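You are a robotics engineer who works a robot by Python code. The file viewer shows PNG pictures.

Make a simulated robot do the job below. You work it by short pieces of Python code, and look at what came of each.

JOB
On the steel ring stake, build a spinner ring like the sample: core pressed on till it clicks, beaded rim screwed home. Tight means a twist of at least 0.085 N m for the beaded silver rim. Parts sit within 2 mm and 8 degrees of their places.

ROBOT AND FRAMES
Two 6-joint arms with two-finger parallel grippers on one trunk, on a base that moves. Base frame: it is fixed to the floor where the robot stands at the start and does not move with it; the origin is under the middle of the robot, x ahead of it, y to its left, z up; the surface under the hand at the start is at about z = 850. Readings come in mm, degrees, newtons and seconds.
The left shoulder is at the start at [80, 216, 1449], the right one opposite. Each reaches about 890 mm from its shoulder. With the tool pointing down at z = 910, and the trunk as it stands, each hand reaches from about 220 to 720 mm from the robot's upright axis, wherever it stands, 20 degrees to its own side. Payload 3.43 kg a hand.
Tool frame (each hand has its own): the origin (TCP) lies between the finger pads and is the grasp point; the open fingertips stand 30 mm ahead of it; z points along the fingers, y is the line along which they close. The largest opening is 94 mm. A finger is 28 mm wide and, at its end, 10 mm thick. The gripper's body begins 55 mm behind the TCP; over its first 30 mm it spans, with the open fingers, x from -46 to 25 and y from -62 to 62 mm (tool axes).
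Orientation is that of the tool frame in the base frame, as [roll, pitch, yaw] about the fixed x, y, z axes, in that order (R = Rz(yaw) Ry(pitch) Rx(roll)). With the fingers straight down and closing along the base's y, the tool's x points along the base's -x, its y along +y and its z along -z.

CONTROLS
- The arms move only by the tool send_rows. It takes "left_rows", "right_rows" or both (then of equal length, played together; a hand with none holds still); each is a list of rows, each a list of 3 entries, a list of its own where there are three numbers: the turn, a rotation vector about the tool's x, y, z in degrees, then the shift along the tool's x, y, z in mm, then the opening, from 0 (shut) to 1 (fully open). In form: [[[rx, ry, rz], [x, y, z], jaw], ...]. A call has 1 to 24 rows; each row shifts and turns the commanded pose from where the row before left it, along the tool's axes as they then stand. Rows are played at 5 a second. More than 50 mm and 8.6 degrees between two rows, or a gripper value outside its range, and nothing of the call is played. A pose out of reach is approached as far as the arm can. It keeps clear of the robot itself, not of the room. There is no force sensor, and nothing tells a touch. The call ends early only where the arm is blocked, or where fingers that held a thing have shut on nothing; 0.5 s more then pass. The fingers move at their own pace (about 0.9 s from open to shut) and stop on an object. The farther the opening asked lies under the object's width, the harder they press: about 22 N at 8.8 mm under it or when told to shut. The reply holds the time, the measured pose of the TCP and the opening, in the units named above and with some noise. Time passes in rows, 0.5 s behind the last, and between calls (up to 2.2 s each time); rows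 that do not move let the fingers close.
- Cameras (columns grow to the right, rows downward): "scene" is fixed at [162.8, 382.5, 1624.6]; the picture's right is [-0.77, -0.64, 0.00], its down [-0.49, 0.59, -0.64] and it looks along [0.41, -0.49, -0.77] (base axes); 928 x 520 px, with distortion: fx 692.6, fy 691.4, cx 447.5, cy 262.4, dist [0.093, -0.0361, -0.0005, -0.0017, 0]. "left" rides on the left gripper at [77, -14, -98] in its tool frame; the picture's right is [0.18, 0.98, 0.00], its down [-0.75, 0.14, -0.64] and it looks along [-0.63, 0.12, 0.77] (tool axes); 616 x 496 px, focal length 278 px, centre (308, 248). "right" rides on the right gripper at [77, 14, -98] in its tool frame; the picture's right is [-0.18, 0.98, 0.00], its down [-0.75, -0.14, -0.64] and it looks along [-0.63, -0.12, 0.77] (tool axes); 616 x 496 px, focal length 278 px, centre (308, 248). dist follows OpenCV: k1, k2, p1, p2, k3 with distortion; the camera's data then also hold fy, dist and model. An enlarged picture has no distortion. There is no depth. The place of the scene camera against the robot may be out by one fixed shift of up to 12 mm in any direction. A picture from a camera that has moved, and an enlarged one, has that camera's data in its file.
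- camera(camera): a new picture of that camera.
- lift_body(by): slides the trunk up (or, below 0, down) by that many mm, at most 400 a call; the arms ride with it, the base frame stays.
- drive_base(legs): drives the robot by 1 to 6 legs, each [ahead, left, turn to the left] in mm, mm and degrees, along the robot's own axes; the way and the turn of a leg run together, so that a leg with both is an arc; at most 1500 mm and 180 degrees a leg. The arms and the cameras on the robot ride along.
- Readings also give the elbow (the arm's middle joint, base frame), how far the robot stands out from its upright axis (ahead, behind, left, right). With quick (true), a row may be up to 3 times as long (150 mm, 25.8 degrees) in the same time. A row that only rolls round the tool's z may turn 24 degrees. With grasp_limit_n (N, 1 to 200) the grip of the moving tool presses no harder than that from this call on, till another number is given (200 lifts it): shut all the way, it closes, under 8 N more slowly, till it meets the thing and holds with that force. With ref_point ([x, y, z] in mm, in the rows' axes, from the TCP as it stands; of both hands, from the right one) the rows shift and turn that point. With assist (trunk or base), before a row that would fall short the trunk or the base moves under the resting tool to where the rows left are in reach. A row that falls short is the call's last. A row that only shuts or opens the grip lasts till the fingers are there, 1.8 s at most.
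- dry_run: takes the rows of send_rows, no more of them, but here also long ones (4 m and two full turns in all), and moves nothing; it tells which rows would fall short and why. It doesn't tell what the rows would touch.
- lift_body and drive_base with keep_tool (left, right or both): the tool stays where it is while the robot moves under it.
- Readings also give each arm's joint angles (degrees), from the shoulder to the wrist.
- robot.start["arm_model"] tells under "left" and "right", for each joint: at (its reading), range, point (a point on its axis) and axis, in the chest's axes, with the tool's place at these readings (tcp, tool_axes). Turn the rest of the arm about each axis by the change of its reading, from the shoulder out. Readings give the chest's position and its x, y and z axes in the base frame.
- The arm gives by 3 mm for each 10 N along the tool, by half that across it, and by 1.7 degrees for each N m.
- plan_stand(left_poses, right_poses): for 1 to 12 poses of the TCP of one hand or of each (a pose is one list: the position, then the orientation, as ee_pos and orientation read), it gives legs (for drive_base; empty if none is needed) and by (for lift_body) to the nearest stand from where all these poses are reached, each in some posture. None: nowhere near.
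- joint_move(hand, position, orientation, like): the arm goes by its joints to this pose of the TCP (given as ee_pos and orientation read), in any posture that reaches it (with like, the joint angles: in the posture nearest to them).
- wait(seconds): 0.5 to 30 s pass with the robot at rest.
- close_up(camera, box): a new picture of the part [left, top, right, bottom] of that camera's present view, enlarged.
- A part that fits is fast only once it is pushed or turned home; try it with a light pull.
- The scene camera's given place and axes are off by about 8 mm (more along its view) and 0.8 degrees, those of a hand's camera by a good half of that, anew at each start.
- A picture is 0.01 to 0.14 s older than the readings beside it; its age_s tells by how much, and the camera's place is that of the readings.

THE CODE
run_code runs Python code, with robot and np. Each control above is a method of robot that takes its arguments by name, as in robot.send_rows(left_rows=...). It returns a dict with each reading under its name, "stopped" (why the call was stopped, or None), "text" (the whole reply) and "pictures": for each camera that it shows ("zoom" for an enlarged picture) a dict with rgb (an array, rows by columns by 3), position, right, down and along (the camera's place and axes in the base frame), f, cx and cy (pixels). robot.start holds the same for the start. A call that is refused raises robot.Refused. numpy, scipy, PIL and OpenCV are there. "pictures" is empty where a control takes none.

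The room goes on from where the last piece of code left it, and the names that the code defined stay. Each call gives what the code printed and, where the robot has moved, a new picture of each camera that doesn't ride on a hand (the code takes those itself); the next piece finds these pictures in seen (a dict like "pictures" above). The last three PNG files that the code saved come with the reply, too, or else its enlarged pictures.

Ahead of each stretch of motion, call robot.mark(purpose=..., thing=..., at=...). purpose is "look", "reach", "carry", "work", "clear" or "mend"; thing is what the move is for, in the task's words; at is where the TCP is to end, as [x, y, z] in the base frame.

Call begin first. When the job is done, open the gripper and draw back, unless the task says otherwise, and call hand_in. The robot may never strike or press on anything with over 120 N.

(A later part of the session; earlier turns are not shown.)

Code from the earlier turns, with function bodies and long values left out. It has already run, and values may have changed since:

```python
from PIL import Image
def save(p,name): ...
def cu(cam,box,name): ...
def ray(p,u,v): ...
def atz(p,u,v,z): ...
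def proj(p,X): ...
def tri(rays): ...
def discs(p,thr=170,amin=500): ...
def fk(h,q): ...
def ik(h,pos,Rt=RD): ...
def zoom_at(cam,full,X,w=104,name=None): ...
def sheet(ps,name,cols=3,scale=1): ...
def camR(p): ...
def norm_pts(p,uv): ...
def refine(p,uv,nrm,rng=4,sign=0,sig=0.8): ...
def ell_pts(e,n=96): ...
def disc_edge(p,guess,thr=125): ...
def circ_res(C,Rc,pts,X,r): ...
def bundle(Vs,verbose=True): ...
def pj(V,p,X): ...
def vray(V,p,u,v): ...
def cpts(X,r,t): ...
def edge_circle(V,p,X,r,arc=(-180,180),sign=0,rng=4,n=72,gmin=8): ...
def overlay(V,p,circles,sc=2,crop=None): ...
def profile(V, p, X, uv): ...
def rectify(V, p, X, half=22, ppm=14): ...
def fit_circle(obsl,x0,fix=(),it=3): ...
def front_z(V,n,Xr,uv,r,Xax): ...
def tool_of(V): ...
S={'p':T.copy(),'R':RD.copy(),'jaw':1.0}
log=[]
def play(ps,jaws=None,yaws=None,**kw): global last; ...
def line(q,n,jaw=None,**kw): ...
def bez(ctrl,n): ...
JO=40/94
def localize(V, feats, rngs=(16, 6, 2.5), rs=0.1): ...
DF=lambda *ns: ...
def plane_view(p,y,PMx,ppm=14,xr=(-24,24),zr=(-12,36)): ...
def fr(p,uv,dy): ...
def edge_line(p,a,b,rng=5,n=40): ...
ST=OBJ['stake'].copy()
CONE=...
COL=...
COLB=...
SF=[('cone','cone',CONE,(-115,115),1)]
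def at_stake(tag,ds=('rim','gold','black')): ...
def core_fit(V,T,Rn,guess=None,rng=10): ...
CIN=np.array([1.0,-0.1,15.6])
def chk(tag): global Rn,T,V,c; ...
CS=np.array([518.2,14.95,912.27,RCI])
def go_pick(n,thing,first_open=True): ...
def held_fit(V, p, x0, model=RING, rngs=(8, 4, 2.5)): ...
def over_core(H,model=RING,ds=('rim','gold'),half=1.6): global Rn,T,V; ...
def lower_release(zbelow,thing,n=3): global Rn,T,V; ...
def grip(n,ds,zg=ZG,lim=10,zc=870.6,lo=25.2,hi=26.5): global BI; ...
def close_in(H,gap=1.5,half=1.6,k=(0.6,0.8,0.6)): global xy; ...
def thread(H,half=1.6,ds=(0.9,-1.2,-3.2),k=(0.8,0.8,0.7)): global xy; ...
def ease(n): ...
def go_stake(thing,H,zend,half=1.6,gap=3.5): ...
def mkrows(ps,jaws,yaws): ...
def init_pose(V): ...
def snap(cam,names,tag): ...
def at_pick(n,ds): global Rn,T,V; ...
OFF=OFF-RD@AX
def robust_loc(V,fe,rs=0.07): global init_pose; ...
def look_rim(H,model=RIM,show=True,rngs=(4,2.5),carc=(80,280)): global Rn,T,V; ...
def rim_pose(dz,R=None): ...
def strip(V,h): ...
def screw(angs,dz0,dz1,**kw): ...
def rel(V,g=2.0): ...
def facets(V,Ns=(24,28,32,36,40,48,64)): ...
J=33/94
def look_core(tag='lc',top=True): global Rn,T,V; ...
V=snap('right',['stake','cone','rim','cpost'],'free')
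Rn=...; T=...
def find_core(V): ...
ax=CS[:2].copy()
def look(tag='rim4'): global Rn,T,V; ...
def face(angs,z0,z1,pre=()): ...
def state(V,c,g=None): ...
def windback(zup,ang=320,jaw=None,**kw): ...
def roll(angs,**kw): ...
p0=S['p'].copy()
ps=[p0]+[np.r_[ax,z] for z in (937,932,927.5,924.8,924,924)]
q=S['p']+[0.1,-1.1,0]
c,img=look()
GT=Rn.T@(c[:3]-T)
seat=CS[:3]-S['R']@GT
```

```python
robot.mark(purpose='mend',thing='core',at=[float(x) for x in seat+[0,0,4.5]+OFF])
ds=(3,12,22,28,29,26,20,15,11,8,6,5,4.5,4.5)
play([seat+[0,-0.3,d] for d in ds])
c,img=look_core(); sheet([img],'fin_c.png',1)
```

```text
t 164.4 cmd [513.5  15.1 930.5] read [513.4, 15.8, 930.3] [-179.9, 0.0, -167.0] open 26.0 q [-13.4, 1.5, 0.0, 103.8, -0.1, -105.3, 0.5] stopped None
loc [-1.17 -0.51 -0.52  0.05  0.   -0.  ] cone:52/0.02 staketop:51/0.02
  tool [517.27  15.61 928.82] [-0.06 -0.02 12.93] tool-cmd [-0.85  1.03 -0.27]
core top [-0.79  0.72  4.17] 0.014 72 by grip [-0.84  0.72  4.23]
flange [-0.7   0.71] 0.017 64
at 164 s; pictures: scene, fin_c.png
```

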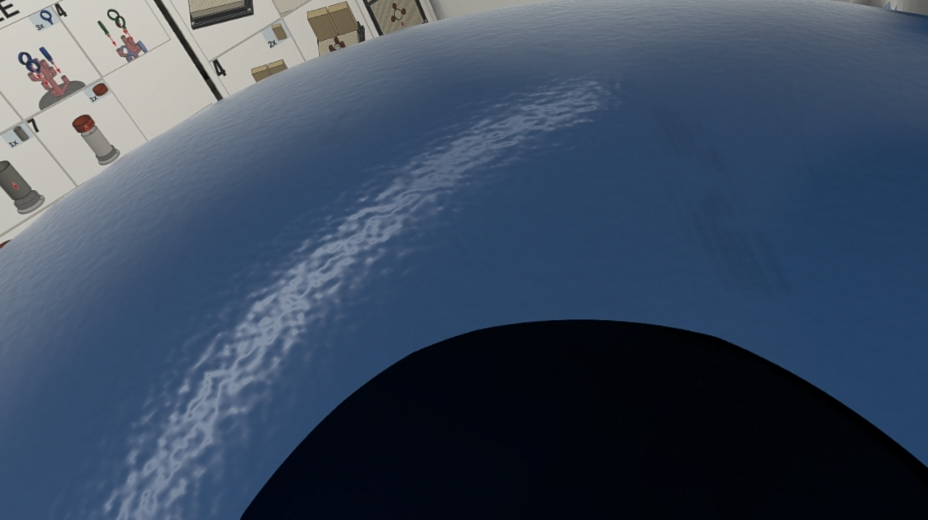

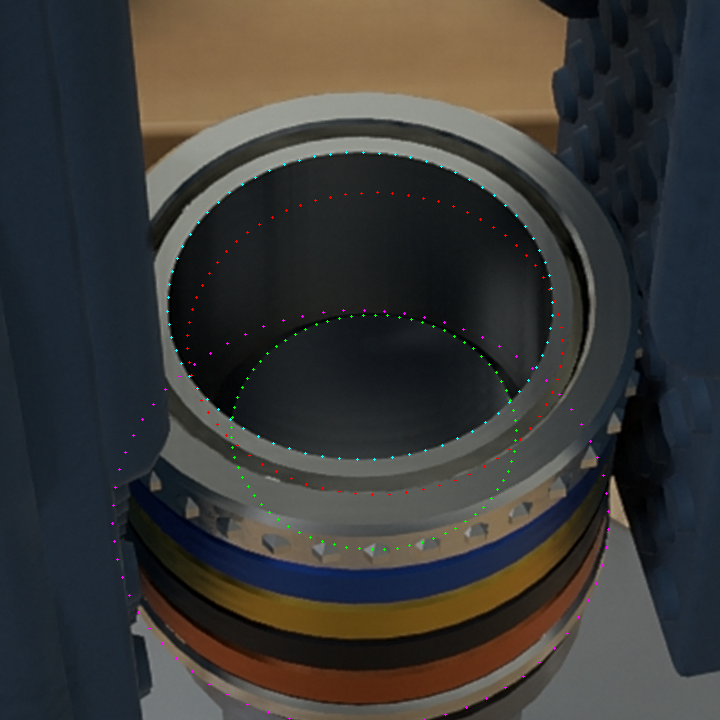

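```python
for l in log[-22:]: print(np.round(l[0],2),l[1],l[3])
q=S['p']+[0.6,-0.55,-0.8]
play([q,q])
c,img=look_core(); sheet([img],'fin_d.png',1)
```

```text
[518.2   14.95 940.4 ] [513.6, 15.3, 940.8] 32.7
[518.2   14.95 940.4 ] [514.1, 15.4, 940.9] 26.4
[518.66  14.99 942.6 ] [514.2, 15.1, 943.5] 26.4
[518.82  14.44 942.6 ] [514.1, 15.1, 943.5] 26.4
[518.82  14.44 941.  ] [514.3, 15.5, 943.0] 26.4
[519.02  14.48 939.8 ] [513.2, 15.3, 941.7] 26.4
[519.42  14.48 938.7 ] [513.3, 15.3, 941.6] 26.4
[518.2   14.95 924.  ] [513.7, 14.1, 926.8] 33.3
[518.2   14.95 924.  ] [514.2, 14.3, 926.5] 26.2
[518.52  14.95 929.07] [514.2, 14.1, 929.3] 26.1
[518.52  14.95 921.37] [514.2, 16.5, 926.2] 26.1
[518.52  14.95 921.37] [513.0, 14.8, 922.4] 33.1
[518.2   14.95 940.2 ] [513.2, 16.1, 943.8] 33.1
[518.32  14.45 939.7 ] [514.0, 16.9, 942.1] 33.1
[518.82  14.55 939.85] [514.0, 14.9, 943.5] 33.1
[518.82  14.55 939.85] [514.2, 14.8, 943.3] 26.4
[518.82  14.55 939.85] [514.1, 16.6, 940.9] 26.8
[518.82  14.55 939.85] [514.2, 16.5, 940.9] 26.2
[518.82  14.55 939.85] [514.3, 16.5, 940.9] 26.2
[518.2   14.95 924.  ] [515.1, 17.3, 924.8] 31.9
[518.3   13.85 924.  ] [513.1, 15.3, 926.1] 26.0
[518.12  14.58 929.09] [513.4, 15.8, 930.3] 26.0
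t 165.0 cmd [514.1  14.6 929.7] read [513.8, 15.9, 929.7] [180.0, 0.0, -167.1] open 26.0 q [-13.4, 1.6, 0.0, 103.6, 0.0, -105.1, 0.5] stopped None
loc [ 1.33 -0.94  0.41  0.01 -0.02 -0.  ] cone:53/0.02 staketop:68/0.02
  tool [517.78  15.65 928.  ] [-0.03  0.09 12.98] tool-cmd [-0.94  1.62 -0.29]
core top [-0.24  0.78  3.27] 0.014 72 by grip [-0.36  0.77  3.41]
flange [-0.19  0.77] 0.015 65
at 165 s; pictures: scene, fin_d.png
```

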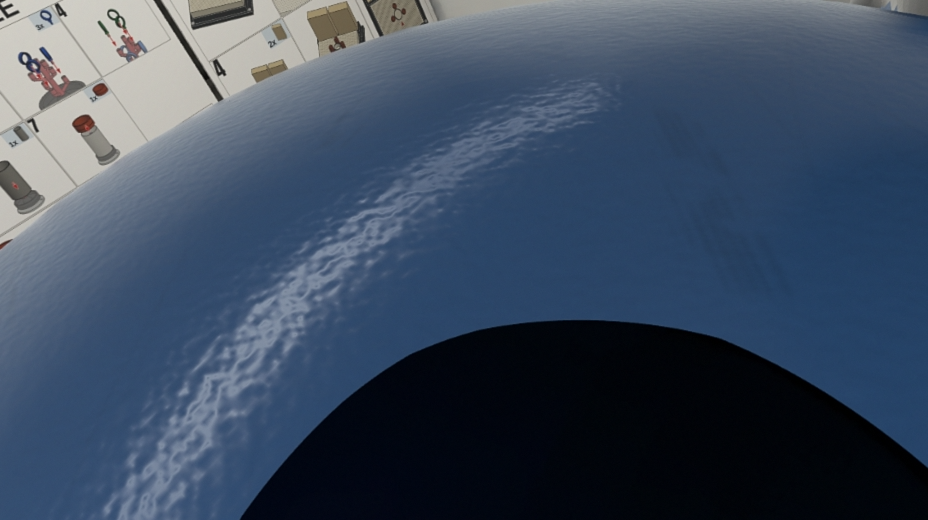

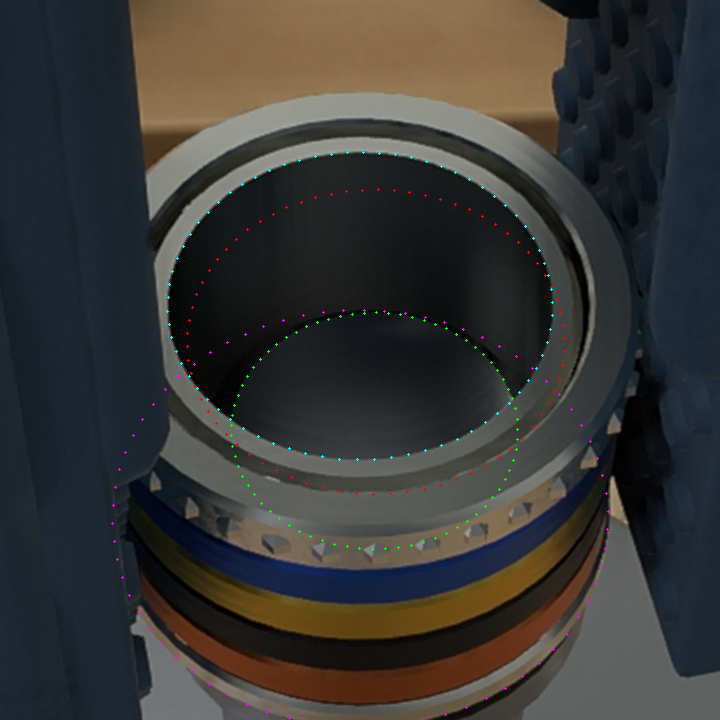

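```python
q=S['p']+[0.1,-0.4,-0.4]
play([q,q])
c,img=look_core(); sheet([img],'fin_e.png',1)
```

```text
t 165.4 cmd [514.2  14.2 929.3] read [513.1, 15.0, 928.0] [180.0, 0.1, -167.1] open 26.0 q [-13.3, 1.5, 0.0, 103.6, -0.1, -105.0, 0.4] stopped None
loc [-1.65  0.28  0.07 -0.04  0.01  0.  ] cone:52/0.02 staketop:55/0.02
  tool [517.35  15.01 927.66] [ 0.02 -0.06 12.85] tool-cmd [-1.47  1.38 -0.23]
core top [-0.74  0.15  3.05] 0.012 72 by grip [-0.76  0.14  3.07]
flange [-0.62  0.17] 0.013 58
at 165 s; pictures: scene, fin_e.png
```

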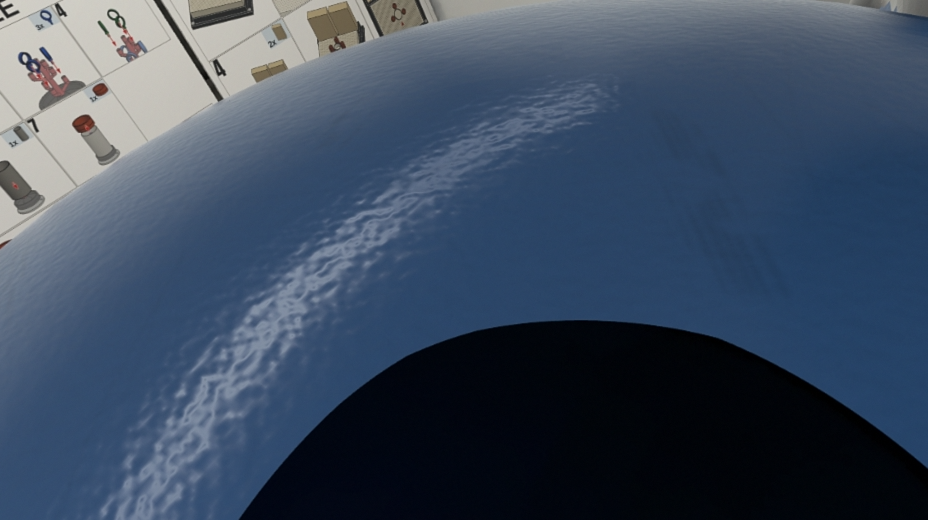

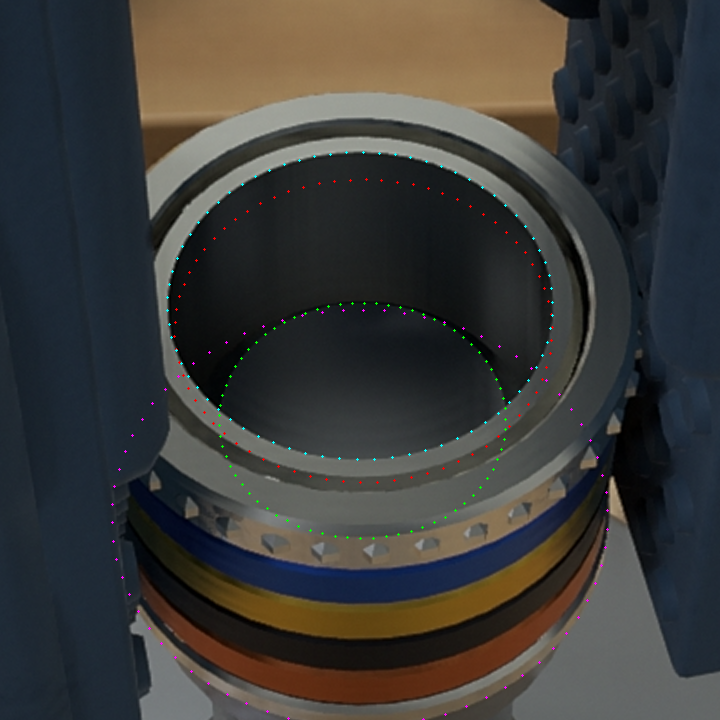

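```python
robot.mark(purpose='work',thing='core',at=[float(x) for x in seat+OFF])
base=np.r_[518.85,13.95,seat[2]]
play([base+[0,0,d] for d in (2.2,0.6,-1.3,-3.2,-3.2)])
c,img=look_core(); sheet([img],'fin_f.png',1)
```

```text
t 166.5 cmd [514.2  14.5 922.8] read [513.6, 15.5, 926.2] [180.0, 0.0, -167.0] open 26.0 q [-13.1, 1.6, 0.0, 102.8, 0.0, -104.5, 0.2] stopped None
loc [ 0.54  0.94 -0.98 -0.02 -0.01  0.  ] cone:49/0.02 staketop:72/0.02
  tool [518.09  14.85 924.58] [ 0.06  0.02 12.87] tool-cmd [-0.76  0.9   3.19]
core top [-0.02  0.01 -0.02] 0.016 72 by grip [-0.04 -0.01 -0.01]
flange [0.08 0.03] 0.016 59
at 167 s; pictures: scene, fin_f.png
```

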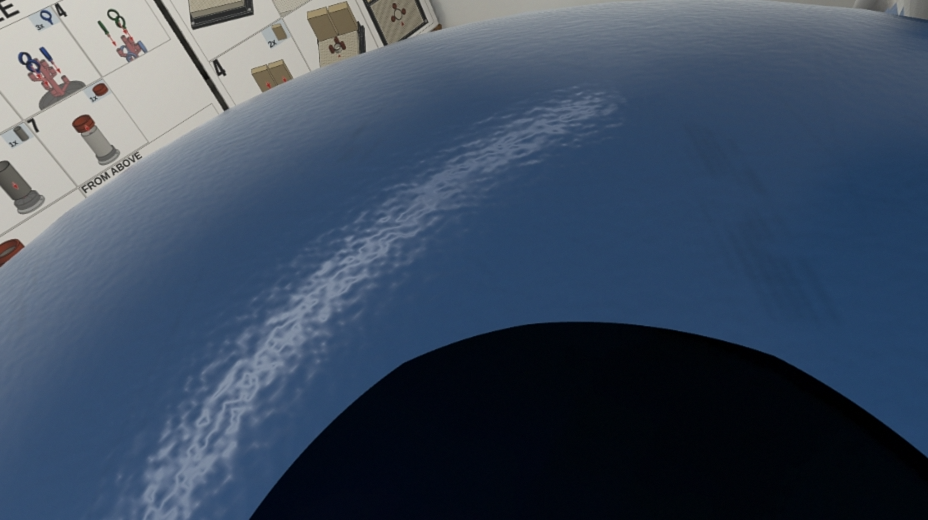

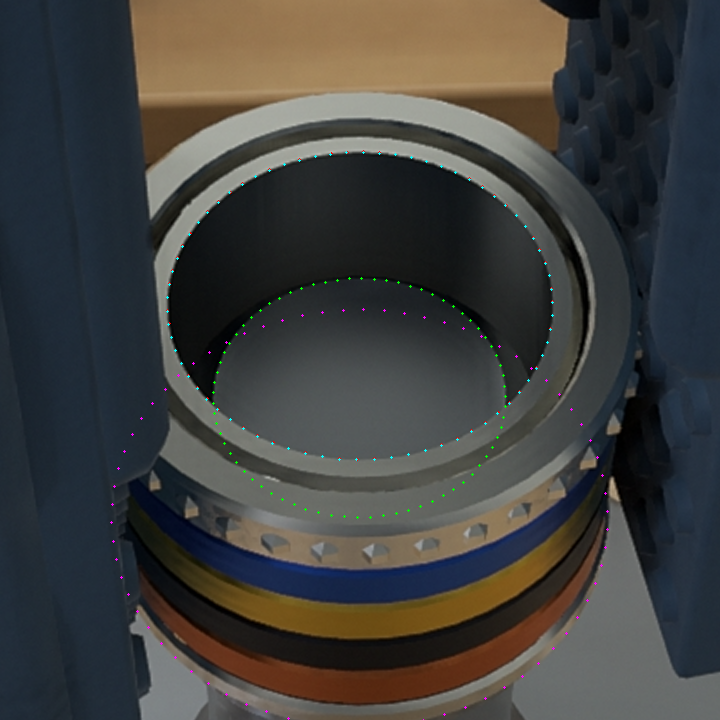

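```python
robot.mark(purpose='clear',thing='core',at=[float(x) for x in S['p']+OFF])
play([S['p']],jaws=[J])
c,img=look(); r=state(V,c); sheet([img],'fin_g.png',1)
```

```text
t 167.6 cmd [514.2  14.5 922.8] read [514.5, 15.0, 924.7] [180.0, 0.0, -167.0] open 33.4 q [-13.1, 1.6, 0.0, 102.4, 0.0, -104.1, 0.1] stopped None
loc [-0.15  0.7  -0.5   0.   -0.01  0.  ] cone:52/0.02 staketop:69/0.02
  tool [518.82  14.17 922.21] [ 0.05  0.06 13.01] tool-cmd [-0.03  0.22  0.82]
core [ 0.    0.03 -0.03  0.  ] 0.012 72 twist lag 0.01
core xy [-0.02  0.02] rim proud 0.26 0.22 facets (0.0077, 0.22)
at 168 s; pictures: scene, w5.png, fin_g.png
```

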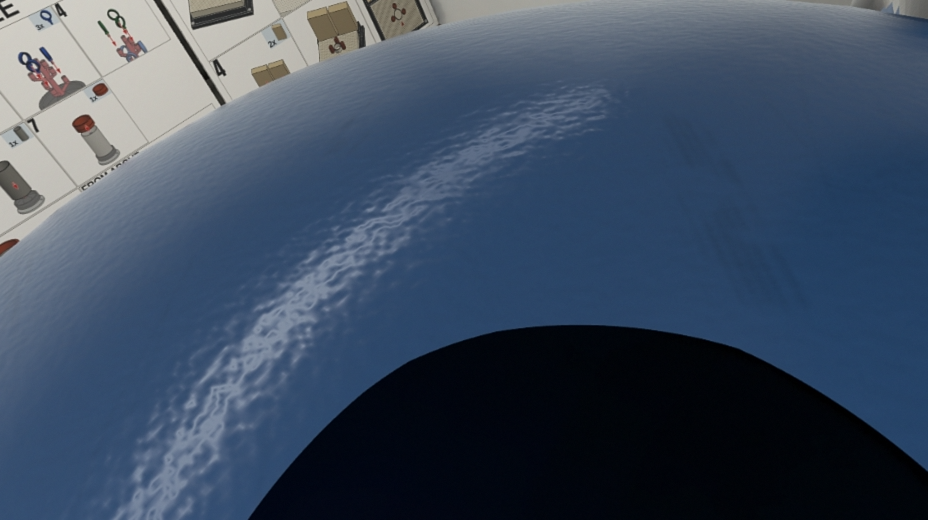

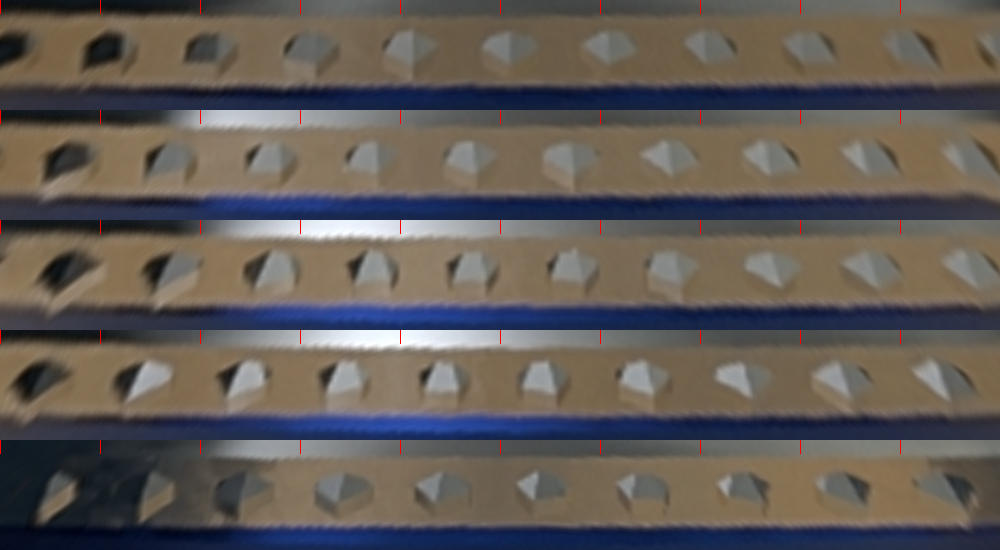

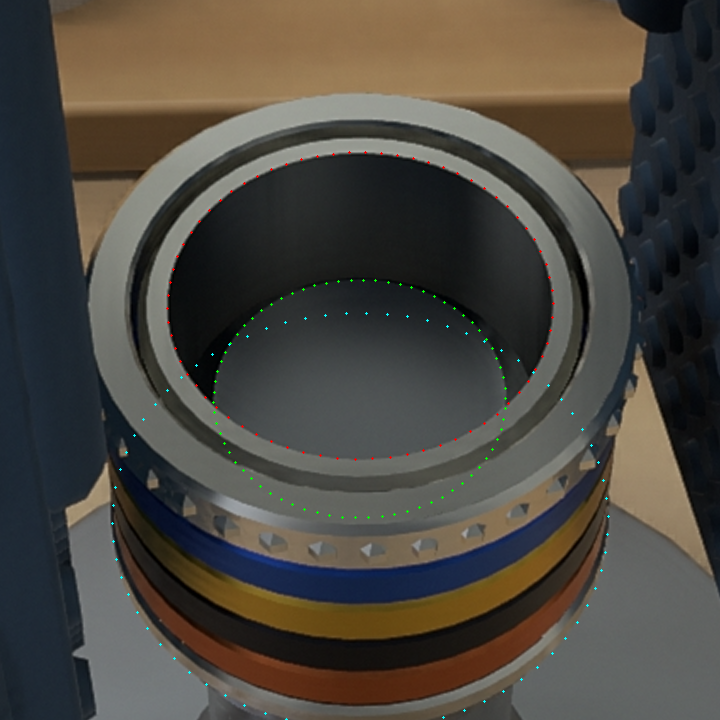

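```python
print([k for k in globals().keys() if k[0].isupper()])
print('CONE',CONE,'ST',ST)
for k in ('COL','COLLAR','CL','SH'):
    if k in globals(): print(k,globals()[k])
for i,l in enumerate(log[:30]): print(i,np.round(l[0]+OFF,1),l[1],l[3])
import os,glob
print(sorted([f for f in glob.glob('*.png') if not f[0].isdigit()],key=os.path.getmtime)[:80])
```

```text
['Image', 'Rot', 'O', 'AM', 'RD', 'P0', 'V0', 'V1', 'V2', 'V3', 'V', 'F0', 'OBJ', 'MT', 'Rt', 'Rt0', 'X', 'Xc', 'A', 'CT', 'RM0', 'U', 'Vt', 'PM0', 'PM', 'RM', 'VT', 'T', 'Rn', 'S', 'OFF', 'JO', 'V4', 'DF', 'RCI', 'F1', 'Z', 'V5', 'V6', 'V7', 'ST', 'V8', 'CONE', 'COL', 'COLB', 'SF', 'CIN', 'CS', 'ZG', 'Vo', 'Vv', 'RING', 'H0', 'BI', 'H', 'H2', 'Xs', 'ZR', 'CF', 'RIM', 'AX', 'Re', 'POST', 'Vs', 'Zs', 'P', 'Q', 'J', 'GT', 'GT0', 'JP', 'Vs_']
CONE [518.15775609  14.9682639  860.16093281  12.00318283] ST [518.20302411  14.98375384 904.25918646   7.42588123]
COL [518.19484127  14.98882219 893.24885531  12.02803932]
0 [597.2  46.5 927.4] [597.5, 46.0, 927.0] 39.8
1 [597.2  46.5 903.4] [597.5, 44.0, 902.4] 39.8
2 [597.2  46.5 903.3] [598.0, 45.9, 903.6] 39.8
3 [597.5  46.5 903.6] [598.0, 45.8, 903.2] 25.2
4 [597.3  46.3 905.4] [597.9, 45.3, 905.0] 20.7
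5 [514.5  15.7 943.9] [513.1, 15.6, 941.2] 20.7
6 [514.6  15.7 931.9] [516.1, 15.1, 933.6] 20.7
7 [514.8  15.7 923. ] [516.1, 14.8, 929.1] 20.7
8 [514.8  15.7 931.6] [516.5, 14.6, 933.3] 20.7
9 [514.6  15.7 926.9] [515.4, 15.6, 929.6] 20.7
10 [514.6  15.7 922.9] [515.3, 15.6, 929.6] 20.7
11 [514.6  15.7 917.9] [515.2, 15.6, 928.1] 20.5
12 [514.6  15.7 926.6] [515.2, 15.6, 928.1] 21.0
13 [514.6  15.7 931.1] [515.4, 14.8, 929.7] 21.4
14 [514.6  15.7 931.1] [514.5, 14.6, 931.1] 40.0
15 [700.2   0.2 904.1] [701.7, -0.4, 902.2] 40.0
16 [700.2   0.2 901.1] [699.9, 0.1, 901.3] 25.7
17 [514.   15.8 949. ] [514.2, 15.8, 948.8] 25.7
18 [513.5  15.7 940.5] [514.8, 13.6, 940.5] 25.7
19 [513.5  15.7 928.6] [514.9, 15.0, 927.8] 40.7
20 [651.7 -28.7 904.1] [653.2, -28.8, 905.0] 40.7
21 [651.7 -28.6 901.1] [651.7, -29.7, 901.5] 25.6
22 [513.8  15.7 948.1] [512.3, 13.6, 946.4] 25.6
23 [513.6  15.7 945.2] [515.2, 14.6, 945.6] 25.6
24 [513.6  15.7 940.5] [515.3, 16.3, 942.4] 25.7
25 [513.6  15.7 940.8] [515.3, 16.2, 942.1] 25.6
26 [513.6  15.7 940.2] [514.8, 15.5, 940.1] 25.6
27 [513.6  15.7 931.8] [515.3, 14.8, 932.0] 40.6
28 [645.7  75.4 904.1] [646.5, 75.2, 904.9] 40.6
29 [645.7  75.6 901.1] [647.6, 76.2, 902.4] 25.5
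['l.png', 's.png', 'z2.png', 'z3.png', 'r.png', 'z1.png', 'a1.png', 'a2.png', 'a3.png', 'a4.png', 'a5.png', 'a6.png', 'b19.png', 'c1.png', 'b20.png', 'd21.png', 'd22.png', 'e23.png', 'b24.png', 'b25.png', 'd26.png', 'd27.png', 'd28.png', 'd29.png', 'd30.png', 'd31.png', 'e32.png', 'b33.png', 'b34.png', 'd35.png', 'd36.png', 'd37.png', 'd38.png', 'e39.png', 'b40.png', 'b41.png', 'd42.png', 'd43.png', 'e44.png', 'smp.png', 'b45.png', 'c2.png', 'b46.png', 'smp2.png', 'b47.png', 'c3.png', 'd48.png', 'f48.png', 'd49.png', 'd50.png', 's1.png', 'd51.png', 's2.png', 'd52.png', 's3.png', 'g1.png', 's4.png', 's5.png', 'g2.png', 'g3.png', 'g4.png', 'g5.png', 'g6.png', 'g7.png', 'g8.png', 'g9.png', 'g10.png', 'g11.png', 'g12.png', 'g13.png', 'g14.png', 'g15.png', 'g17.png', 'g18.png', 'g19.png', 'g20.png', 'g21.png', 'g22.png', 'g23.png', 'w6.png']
at 168 s; pictures: none, as the robot has not moved
```

```python
q=np.r_[518.45,14.6,939.0]
robot.mark(purpose='reach',thing='beaded rim',at=[float(x) for x in q+OFF])
p0=S['p'].copy()
play([p0+(q-p0)*u for u in (0.2,0.55,0.85,1,1)])
c,img=look(); sheet([img],'fin_h.png',1)
print('offset in tool axes',np.round(Rn.T@(c[:3]-T),2))
```

```text
t 168.6 cmd [513.8  15.2 940.4] read [513.6, 15.9, 941.7] [180.0, 0.0, -167.0] open 33.4 q [-13.4, 2.0, 0.0, 105.3, 0.0, -107.2, 0.4] stopped None
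loc [ 0.15  0.35 -1.67  0.04  0.01  0.06] cone:52/0.02 staketop:72/0.02 green:53/0.02
  tool [518.44  15.98 940.13] [-0.    0.   12.95] tool-cmd [-0.01  1.38  1.13]
core [-0.06  0.06 -0.01  0.  ] 0.015 72 twist lag -0.05
offset in tool axes [ 0.52 -0.88 27.86]
at 169 s; pictures: scene, fin_h.png
```

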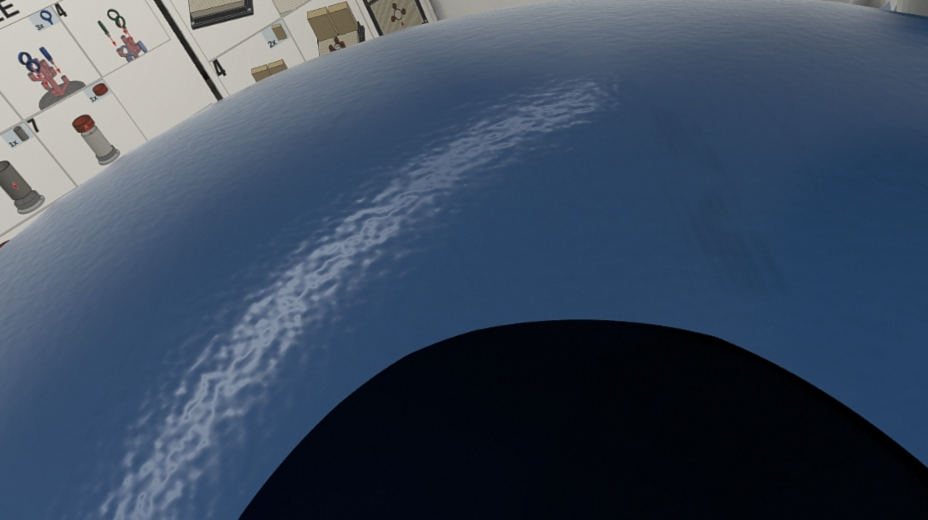

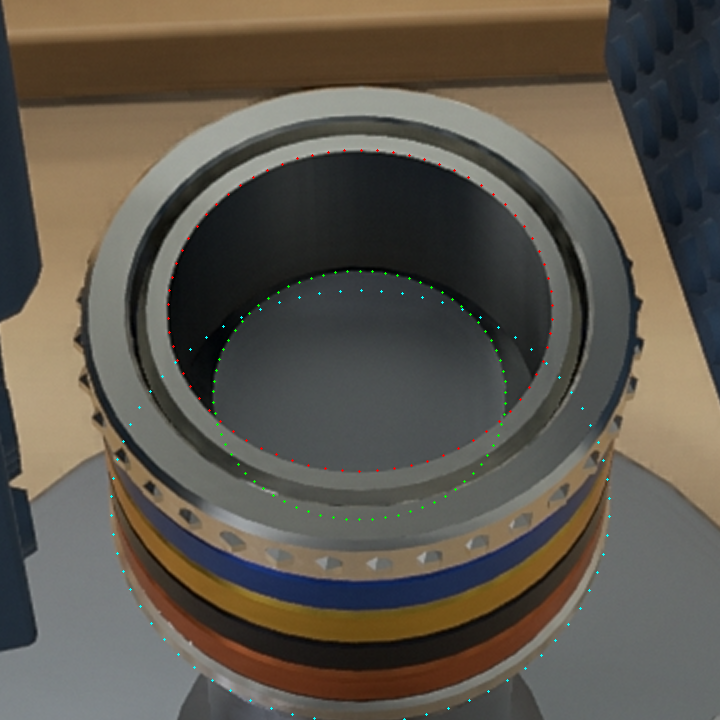

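```python
robot.mark(purpose='work',thing='core',at=[float(x) for x in S['p']+[0,-0.4,2]+OFF])
play([S['p']],jaws=[0],grasp_limit_n=1)
c,img=look(); sheet([img],'fin_i.png',1)
print('offset in tool axes',np.round(Rn.T@(c[:3]-T),2))
```

```text
t 169.6 cmd [513.8  15.2 940.4] read [513.3, 15.6, 941.7] [180.0, 0.0, -167.0] open 26.6 q [-13.4, 2.0, 0.0, 105.3, 0.0, -107.3, 0.4] stopped None
loc [ 0.16  0.39 -1.67  0.05  0.01  0.06] cone:60/0.02 staketop:72/0.02 green:51/0.02
  tool [518.2   15.67 940.08] [-0.03  0.04 12.95] tool-cmd [-0.25  1.07  1.08]
core [-0.46  0.66  1.16  0.  ] 0.019 72 twist lag -0.05
offset in tool axes [ 0.45  0.07 26.65]
at 170 s; pictures: scene, fin_i.png
```

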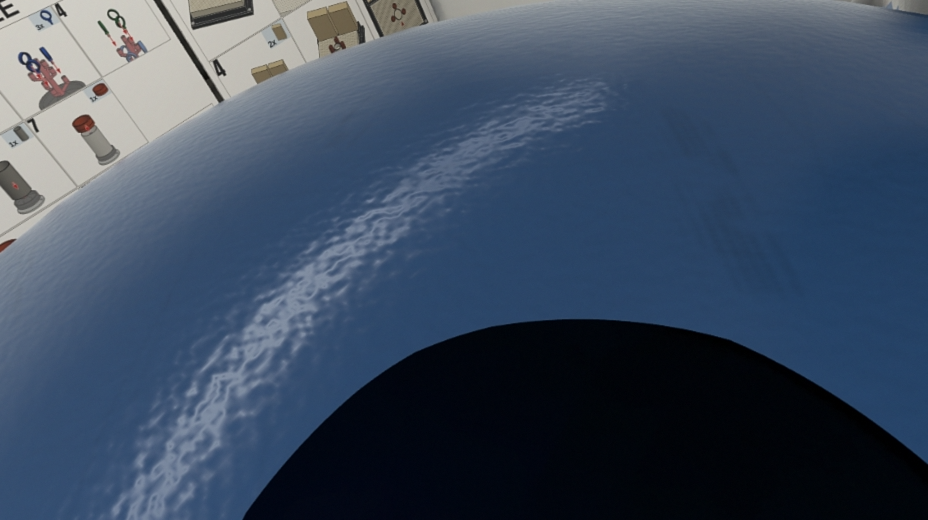

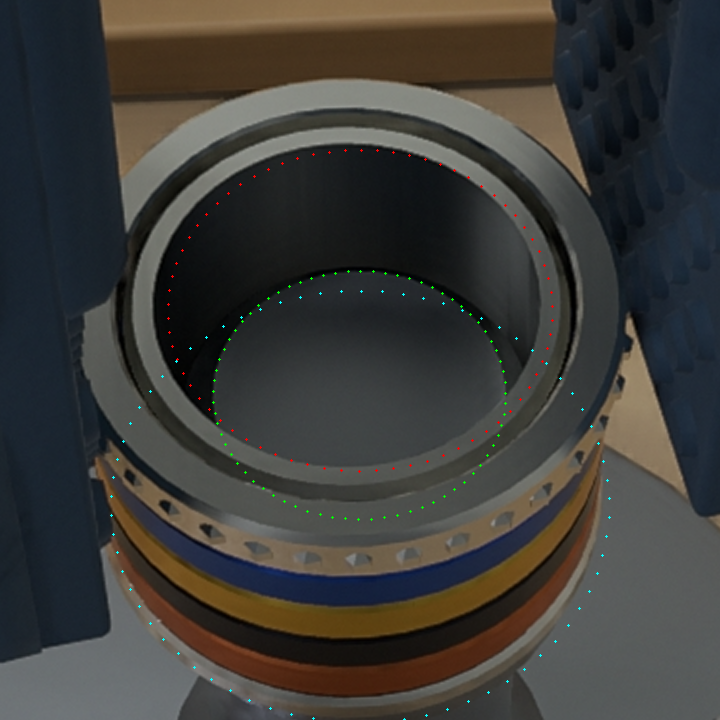

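```python
for i,l in enumerate(log):
    if i>=40: print(i,np.round(l[0]+OFF,1),l[1],round(l[2][2]),l[3])
GT=Rn.T@(c[:3]-T)
c2,img2=look_core(); sheet([img2],'fin_j.png',1)
```

```text
40 [599.9  -6.2 902. ] [601.6, -5.6, 902.5] -95 26.6
41 [514.   15.5 949.1] [514.3, 16.1, 949.4] -10 26.6
42 [514.   15.5 943.6] [514.2, 15.6, 944.1] -10 26.6
43 [513.6  15.1 942.8] [514.6, 14.4, 944.0] -100 26.3
44 [513.2  15.7 942.4] [513.5, 15.7, 944.3] 150 26.3
45 [514.1  15.8 942.2] [513.1, 15.4, 942.7] 30 26.3
46 [514.1  15.8 942.2] [512.6, 14.0, 941.7] 30 34.2
47 [513.  15. 942.] [512.8, 14.3, 941.5] 30 25.7
48 [513.2  15.3 945. ] [514.7, 15.8, 945.4] 30 25.7
49 [512.5  14.6 943. ] [514.2, 13.8, 943.5] 30 25.7
50 [513.4  15.5 937.4] [512.7, 16.6, 942.0] 30 25.7
51 [513.6  15.1 934.9] [512.7, 16.6, 941.7] 30 25.7
52 [513.4  15.4 940.2] [513.9, 15.8, 942.3] 30 26.3
53 [513.4  15.4 943.7] [514.0, 14.7, 943.5] 30 26.3
54 [513.5  15.5 925.7] [514.1, 15.1, 924.6] 30 25.8
55 [513.2  15.3 937.6] [513.8, 14.7, 938.6] 30 25.8
56 [513.2  15.3 921.1] [513.8, 14.3, 923.7] 30 25.8
57 [513.2  15.3 923.4] [513.8, 14.3, 923.7] 30 26.6
58 [513.2  15.3 926.3] [512.3, 15.9, 925.6] 30 26.6
59 [513.2  15.3 937.6] [512.0, 15.4, 938.7] 30 25.9
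60 [513.2  15.3 927.1] [513.1, 16.9, 926.7] 30 25.9
61 [513.2  15.3 926.6] [513.0, 16.5, 926.7] 30 25.9
62 [513.2  15.3 912.8] [513.2, 15.3, 922.3] 30 26.1
63 [513.2  15.3 921.2] [514.6, 16.0, 921.6] 30 34.0
64 [514.6  15.8 921.2] [514.2, 16.0, 921.4] 30 26.5
65 [514.   15.7 925.2] [513.3, 14.8, 923.4] 30 26.5
66 [514.   15.7 923.4] [514.6, 15.7, 923.9] 30 32.7
67 [513.6  15.5 950.9] [515.0, 13.9, 953.5] -10 14.9
68 [513.6  15.5 944. ] [512.3, 14.3, 946.0] -10 14.9
69 [513.6  15.5 944.8] [512.9, 15.3, 946.8] -108 14.9
70 [513.6  15.5 944.3] [513.2, 14.6, 946.1] 30 14.9
71 [513.6  15.5 948.1] [514.2, 14.5, 947.8] -10 14.9
72 [513.6  15.5 943.8] [513.8, 14.7, 946.1] 30 14.9
73 [513.6  15.5 947.6] [513.8, 16.9, 948.0] -10 21.7
74 [513.6  15.5 943.2] [513.6, 14.3, 945.2] 30 21.7
75 [513.6  15.5 941.8] [513.6, 13.1, 942.4] -167 32.7
76 [513.6  15.5 941.8] [513.6, 15.3, 940.8] -167 32.7
77 [513.6  15.5 941.8] [514.1, 15.4, 940.9] -167 26.4
78 [514.1  15.6 944. ] [514.2, 15.1, 943.5] -167 26.4
79 [514.2  15.  944. ] [514.1, 15.1, 943.5] -167 26.4
80 [514.2  15.  942.4] [514.3, 15.5, 943.0] -167 26.4
81 [514.4  15.1 941.2] [513.2, 15.3, 941.7] -167 26.4
82 [514.8  15.1 940.1] [513.3, 15.3, 941.6] -167 26.4
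83 [513.6  15.5 925.4] [513.7, 14.1, 926.8] -167 33.3
84 [513.6  15.5 925.4] [514.2, 14.3, 926.5] -167 26.2
85 [513.9  15.5 930.5] [514.2, 14.1, 929.3] -167 26.1
86 [513.9  15.5 922.8] [514.2, 16.5, 926.2] -167 26.1
87 [513.9  15.5 922.8] [513.0, 14.8, 922.4] -167 33.1
88 [513.6  15.5 941.6] [513.2, 16.1, 943.8] -167 33.1
89 [513.7  15.  941.1] [514.0, 16.9, 942.1] -167 33.1
90 [514.2  15.1 941.2] [514.0, 14.9, 943.5] -167 33.1
91 [514.2  15.1 941.2] [514.2, 14.8, 943.3] -167 26.4
92 [514.2  15.1 941.2] [514.1, 16.6, 940.9] -180 26.8
93 [514.2  15.1 941.2] [514.2, 16.5, 940.9] 167 26.2
94 [514.2  15.1 941.2] [514.3, 16.5, 940.9] 154 26.2
95 [513.6  15.5 925.4] [515.1, 17.3, 924.8] -167 31.9
96 [513.7  14.4 925.4] [513.1, 15.3, 926.1] -167 26.0
97 [513.5  15.1 930.5] [513.4, 15.8, 930.3] -167 26.0
98 [514.1  14.6 929.7] [513.8, 15.9, 929.7] -167 26.0
99 [514.2  14.2 929.3] [513.1, 15.0, 928.0] -167 26.0
100 [514.2  14.5 922.8] [513.6, 15.5, 926.2] -167 26.0
101 [514.2  14.5 922.8] [514.5, 15.0, 924.7] -167 33.4
102 [513.8  15.2 940.4] [513.6, 15.9, 941.7] -167 33.4
103 [513.8  15.2 940.4] [513.3, 15.6, 941.7] -167 26.6
loc [ 0.16  0.37 -1.66  0.05  0.01  0.07] cone:59/0.02 staketop:72/0.01 green:51/0.03
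  tool [518.2   15.66 940.08] [-0.03  0.04 12.95] tool-cmd [-0.25  1.06  1.08]
core top [-0.47  0.66  1.17] 0.017 71 by grip [-0.47  0.65  1.17]
flange [-0.3   0.59] 0.017 52
at 170 s; pictures: fin_j.png
```

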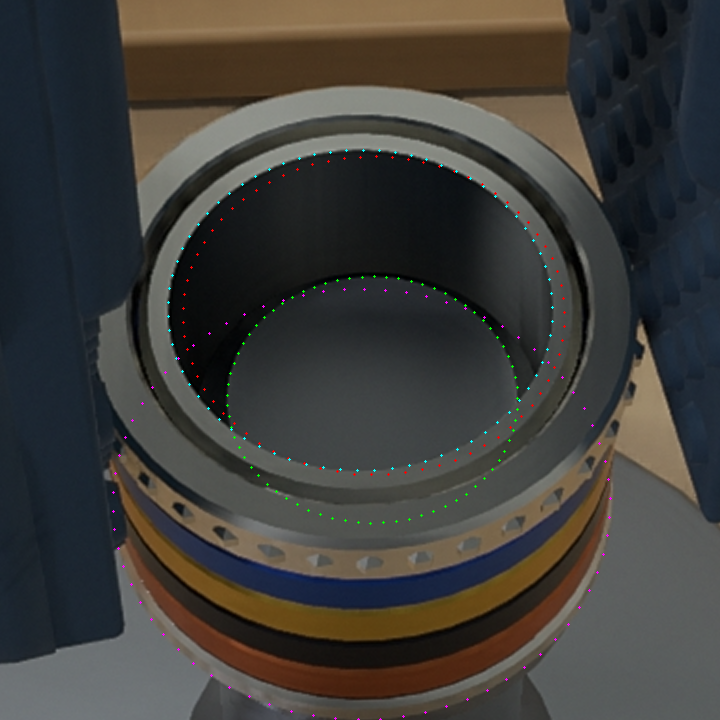

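```python
print(os.getcwd())
Image.open('smp.png').save('smp_again.png'); Image.open('smp2.png').save('smp2_again.png')
Image.fromarray(np.asarray(V['full']['rgb']).astype(np.uint8)).save('full_now.png')
```

```text
/workdir/runs/start0
at 170 s; pictures: smp_again.png, smp2_again.png, full_now.png
```

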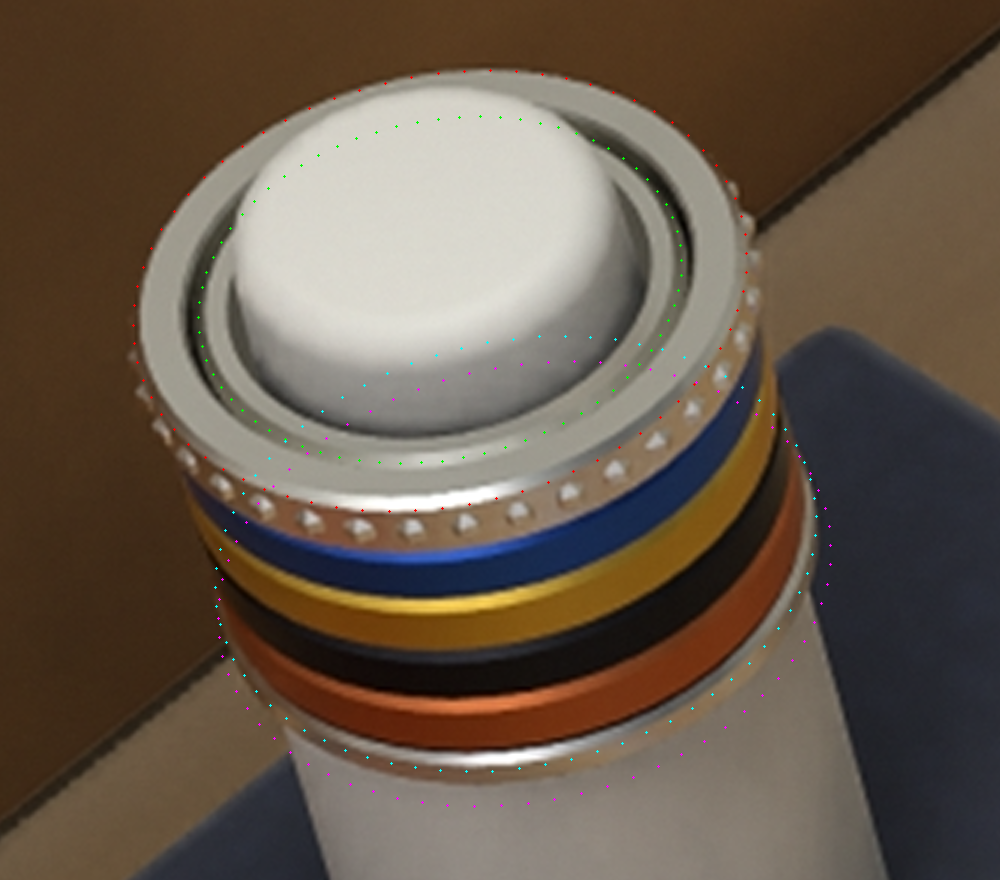

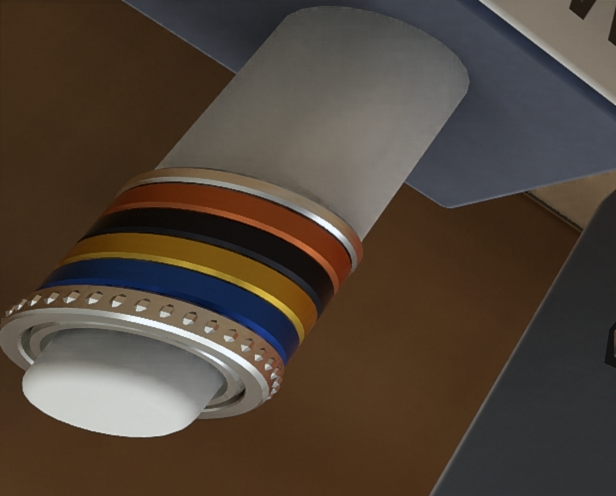

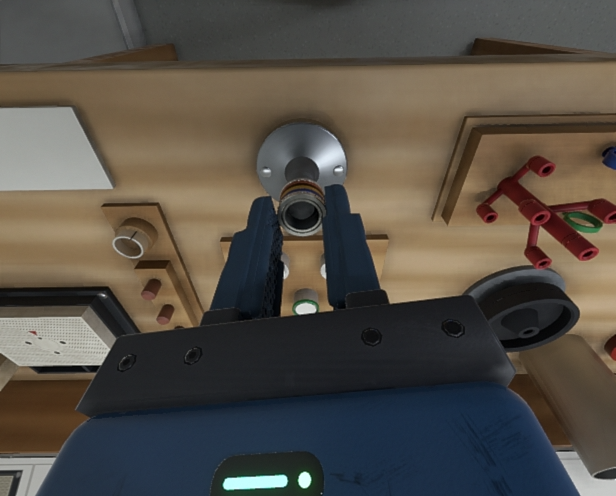

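```python
q=np.r_[518.5,14.2,924.0]
robot.mark(purpose='mend',thing='core',at=[float(x) for x in q+OFF])
p0=S['p'].copy()
play([p0]+[p0+(q-p0)*u for u in (0.2,0.55,0.85,1,1)],jaws=[J]*6,grasp_limit_n=22)
c,img=look(); r=state(V,c); sheet([img],'fin_k.png',1)
print('offset in tool axes',np.round(Rn.T@(c[:3]-T),2))
```

```text
t 171.7 cmd [513.9  14.8 925.4] read [514.0, 14.5, 926.3] [180.0, 0.0, -167.0] open 33.0 q [-13.3, 1.5, 0.0, 103.0, 0.0, -104.5, 0.3] stopped None
loc [-0.4   1.17 -0.73 -0.04 -0.    0.  ] cone:52/0.02 staketop:72/0.02
  tool [518.13  14.82 924.15] [ 0.04  0.09 12.93] tool-cmd [-0.37  0.62  0.15]
core [0.04 0.21 1.   0.  ] 0.013 72 twist lag -0.07
core xy [0.04 0.21] rim proud 0.23 0.25 facets (0.0078, -2.72)
offset in tool axes [-0.21  0.3  10.88]
at 172 s; pictures: scene, w6.png, fin_k.png
```

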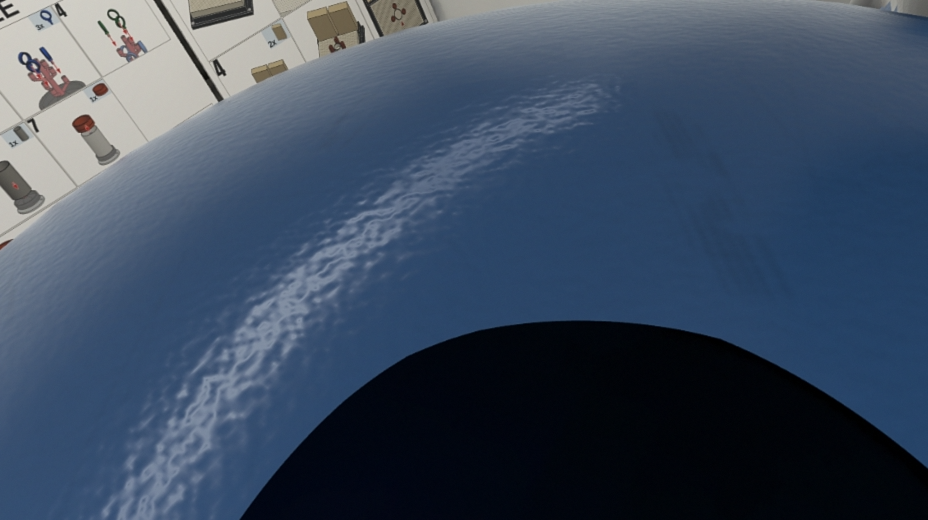

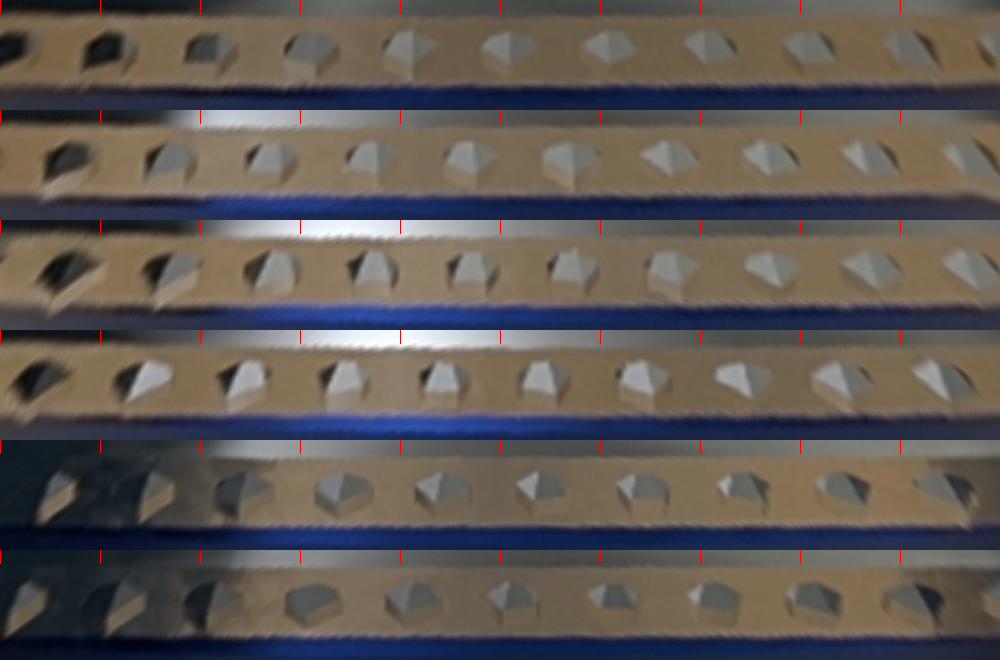

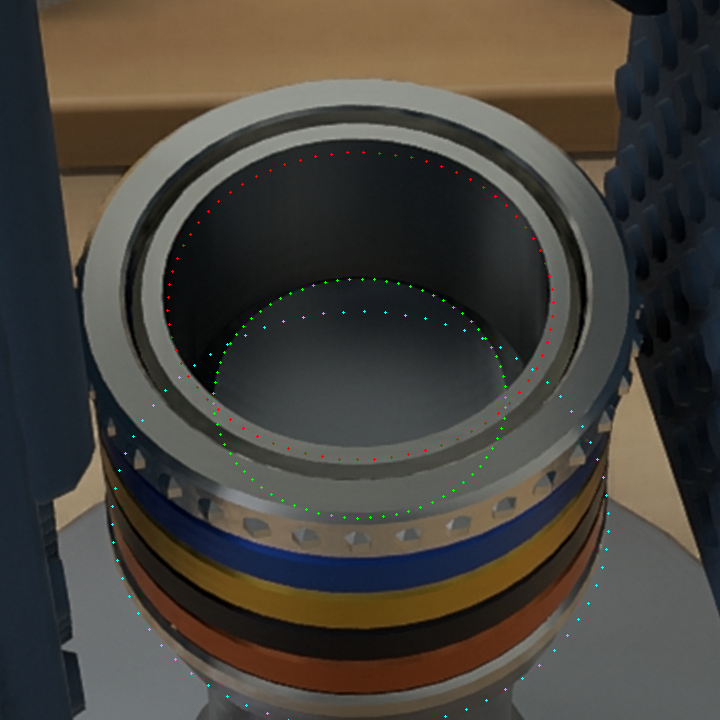

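```python
GT=Rn.T@(c[:3]-T)
c2,img2=look_core()
print('COL',COL,'COLB',COLB,'SF',SF,'CIN',CIN)
ims=[]
for n in ('b19.png','c1.png','b20.png','d21.png','d22.png','a4.png','a5.png','a6.png'):
    im=Image.open(n).convert('RGB'); print(n,im.size); im.thumbnail((700,700)); b=Image.new('RGB',(700,700)); b.paste(im,(0,0)); ims.append(np.asarray(b))
sheet([img2],'fin_l.png',1)
Image.fromarray(np.vstack([np.hstack(ims[:2]),np.hstack(ims[2:4])])).save('old_1.png')
Image.fromarray(np.vstack([np.hstack(ims[4:6]),np.hstack(ims[6:8])])).save('old_2.png')
```

```text
loc [-0.39 -0.42 -0.74 -0.04 -0.   -0.  ] cone:52/0.02 staketop:72/0.02
  tool [518.13  14.82 924.13] [ 0.04  0.09 12.93] tool-cmd [-0.37  0.62  0.13]
core top [0.04 0.22 1.  ] 0.014 72 by grip [0.05 0.21 0.99]
flange [0.13 0.23] 0.015 57
COL [518.19484127  14.98882219 893.24885531  12.02803932] COLB [518.20302411  14.98375384 890.21799333  12.03      ] SF [('cone', 'cone', array([518.15775609,  14.9682639 , 860.16093281,  12.00318283]), (-115, 115), 1)] CIN [ 1.  -0.1 15.6]
b19.png (1232, 496)
c1.png (1088, 1088)
b20.png (1232, 496)
d21.png (1971, 794)
d22.png (1971, 794)
a4.png (1848, 496)
a5.png (616, 496)
a6.png (616, 496)
at 172 s; pictures: fin_l.png, old_1.png, old_2.png
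```

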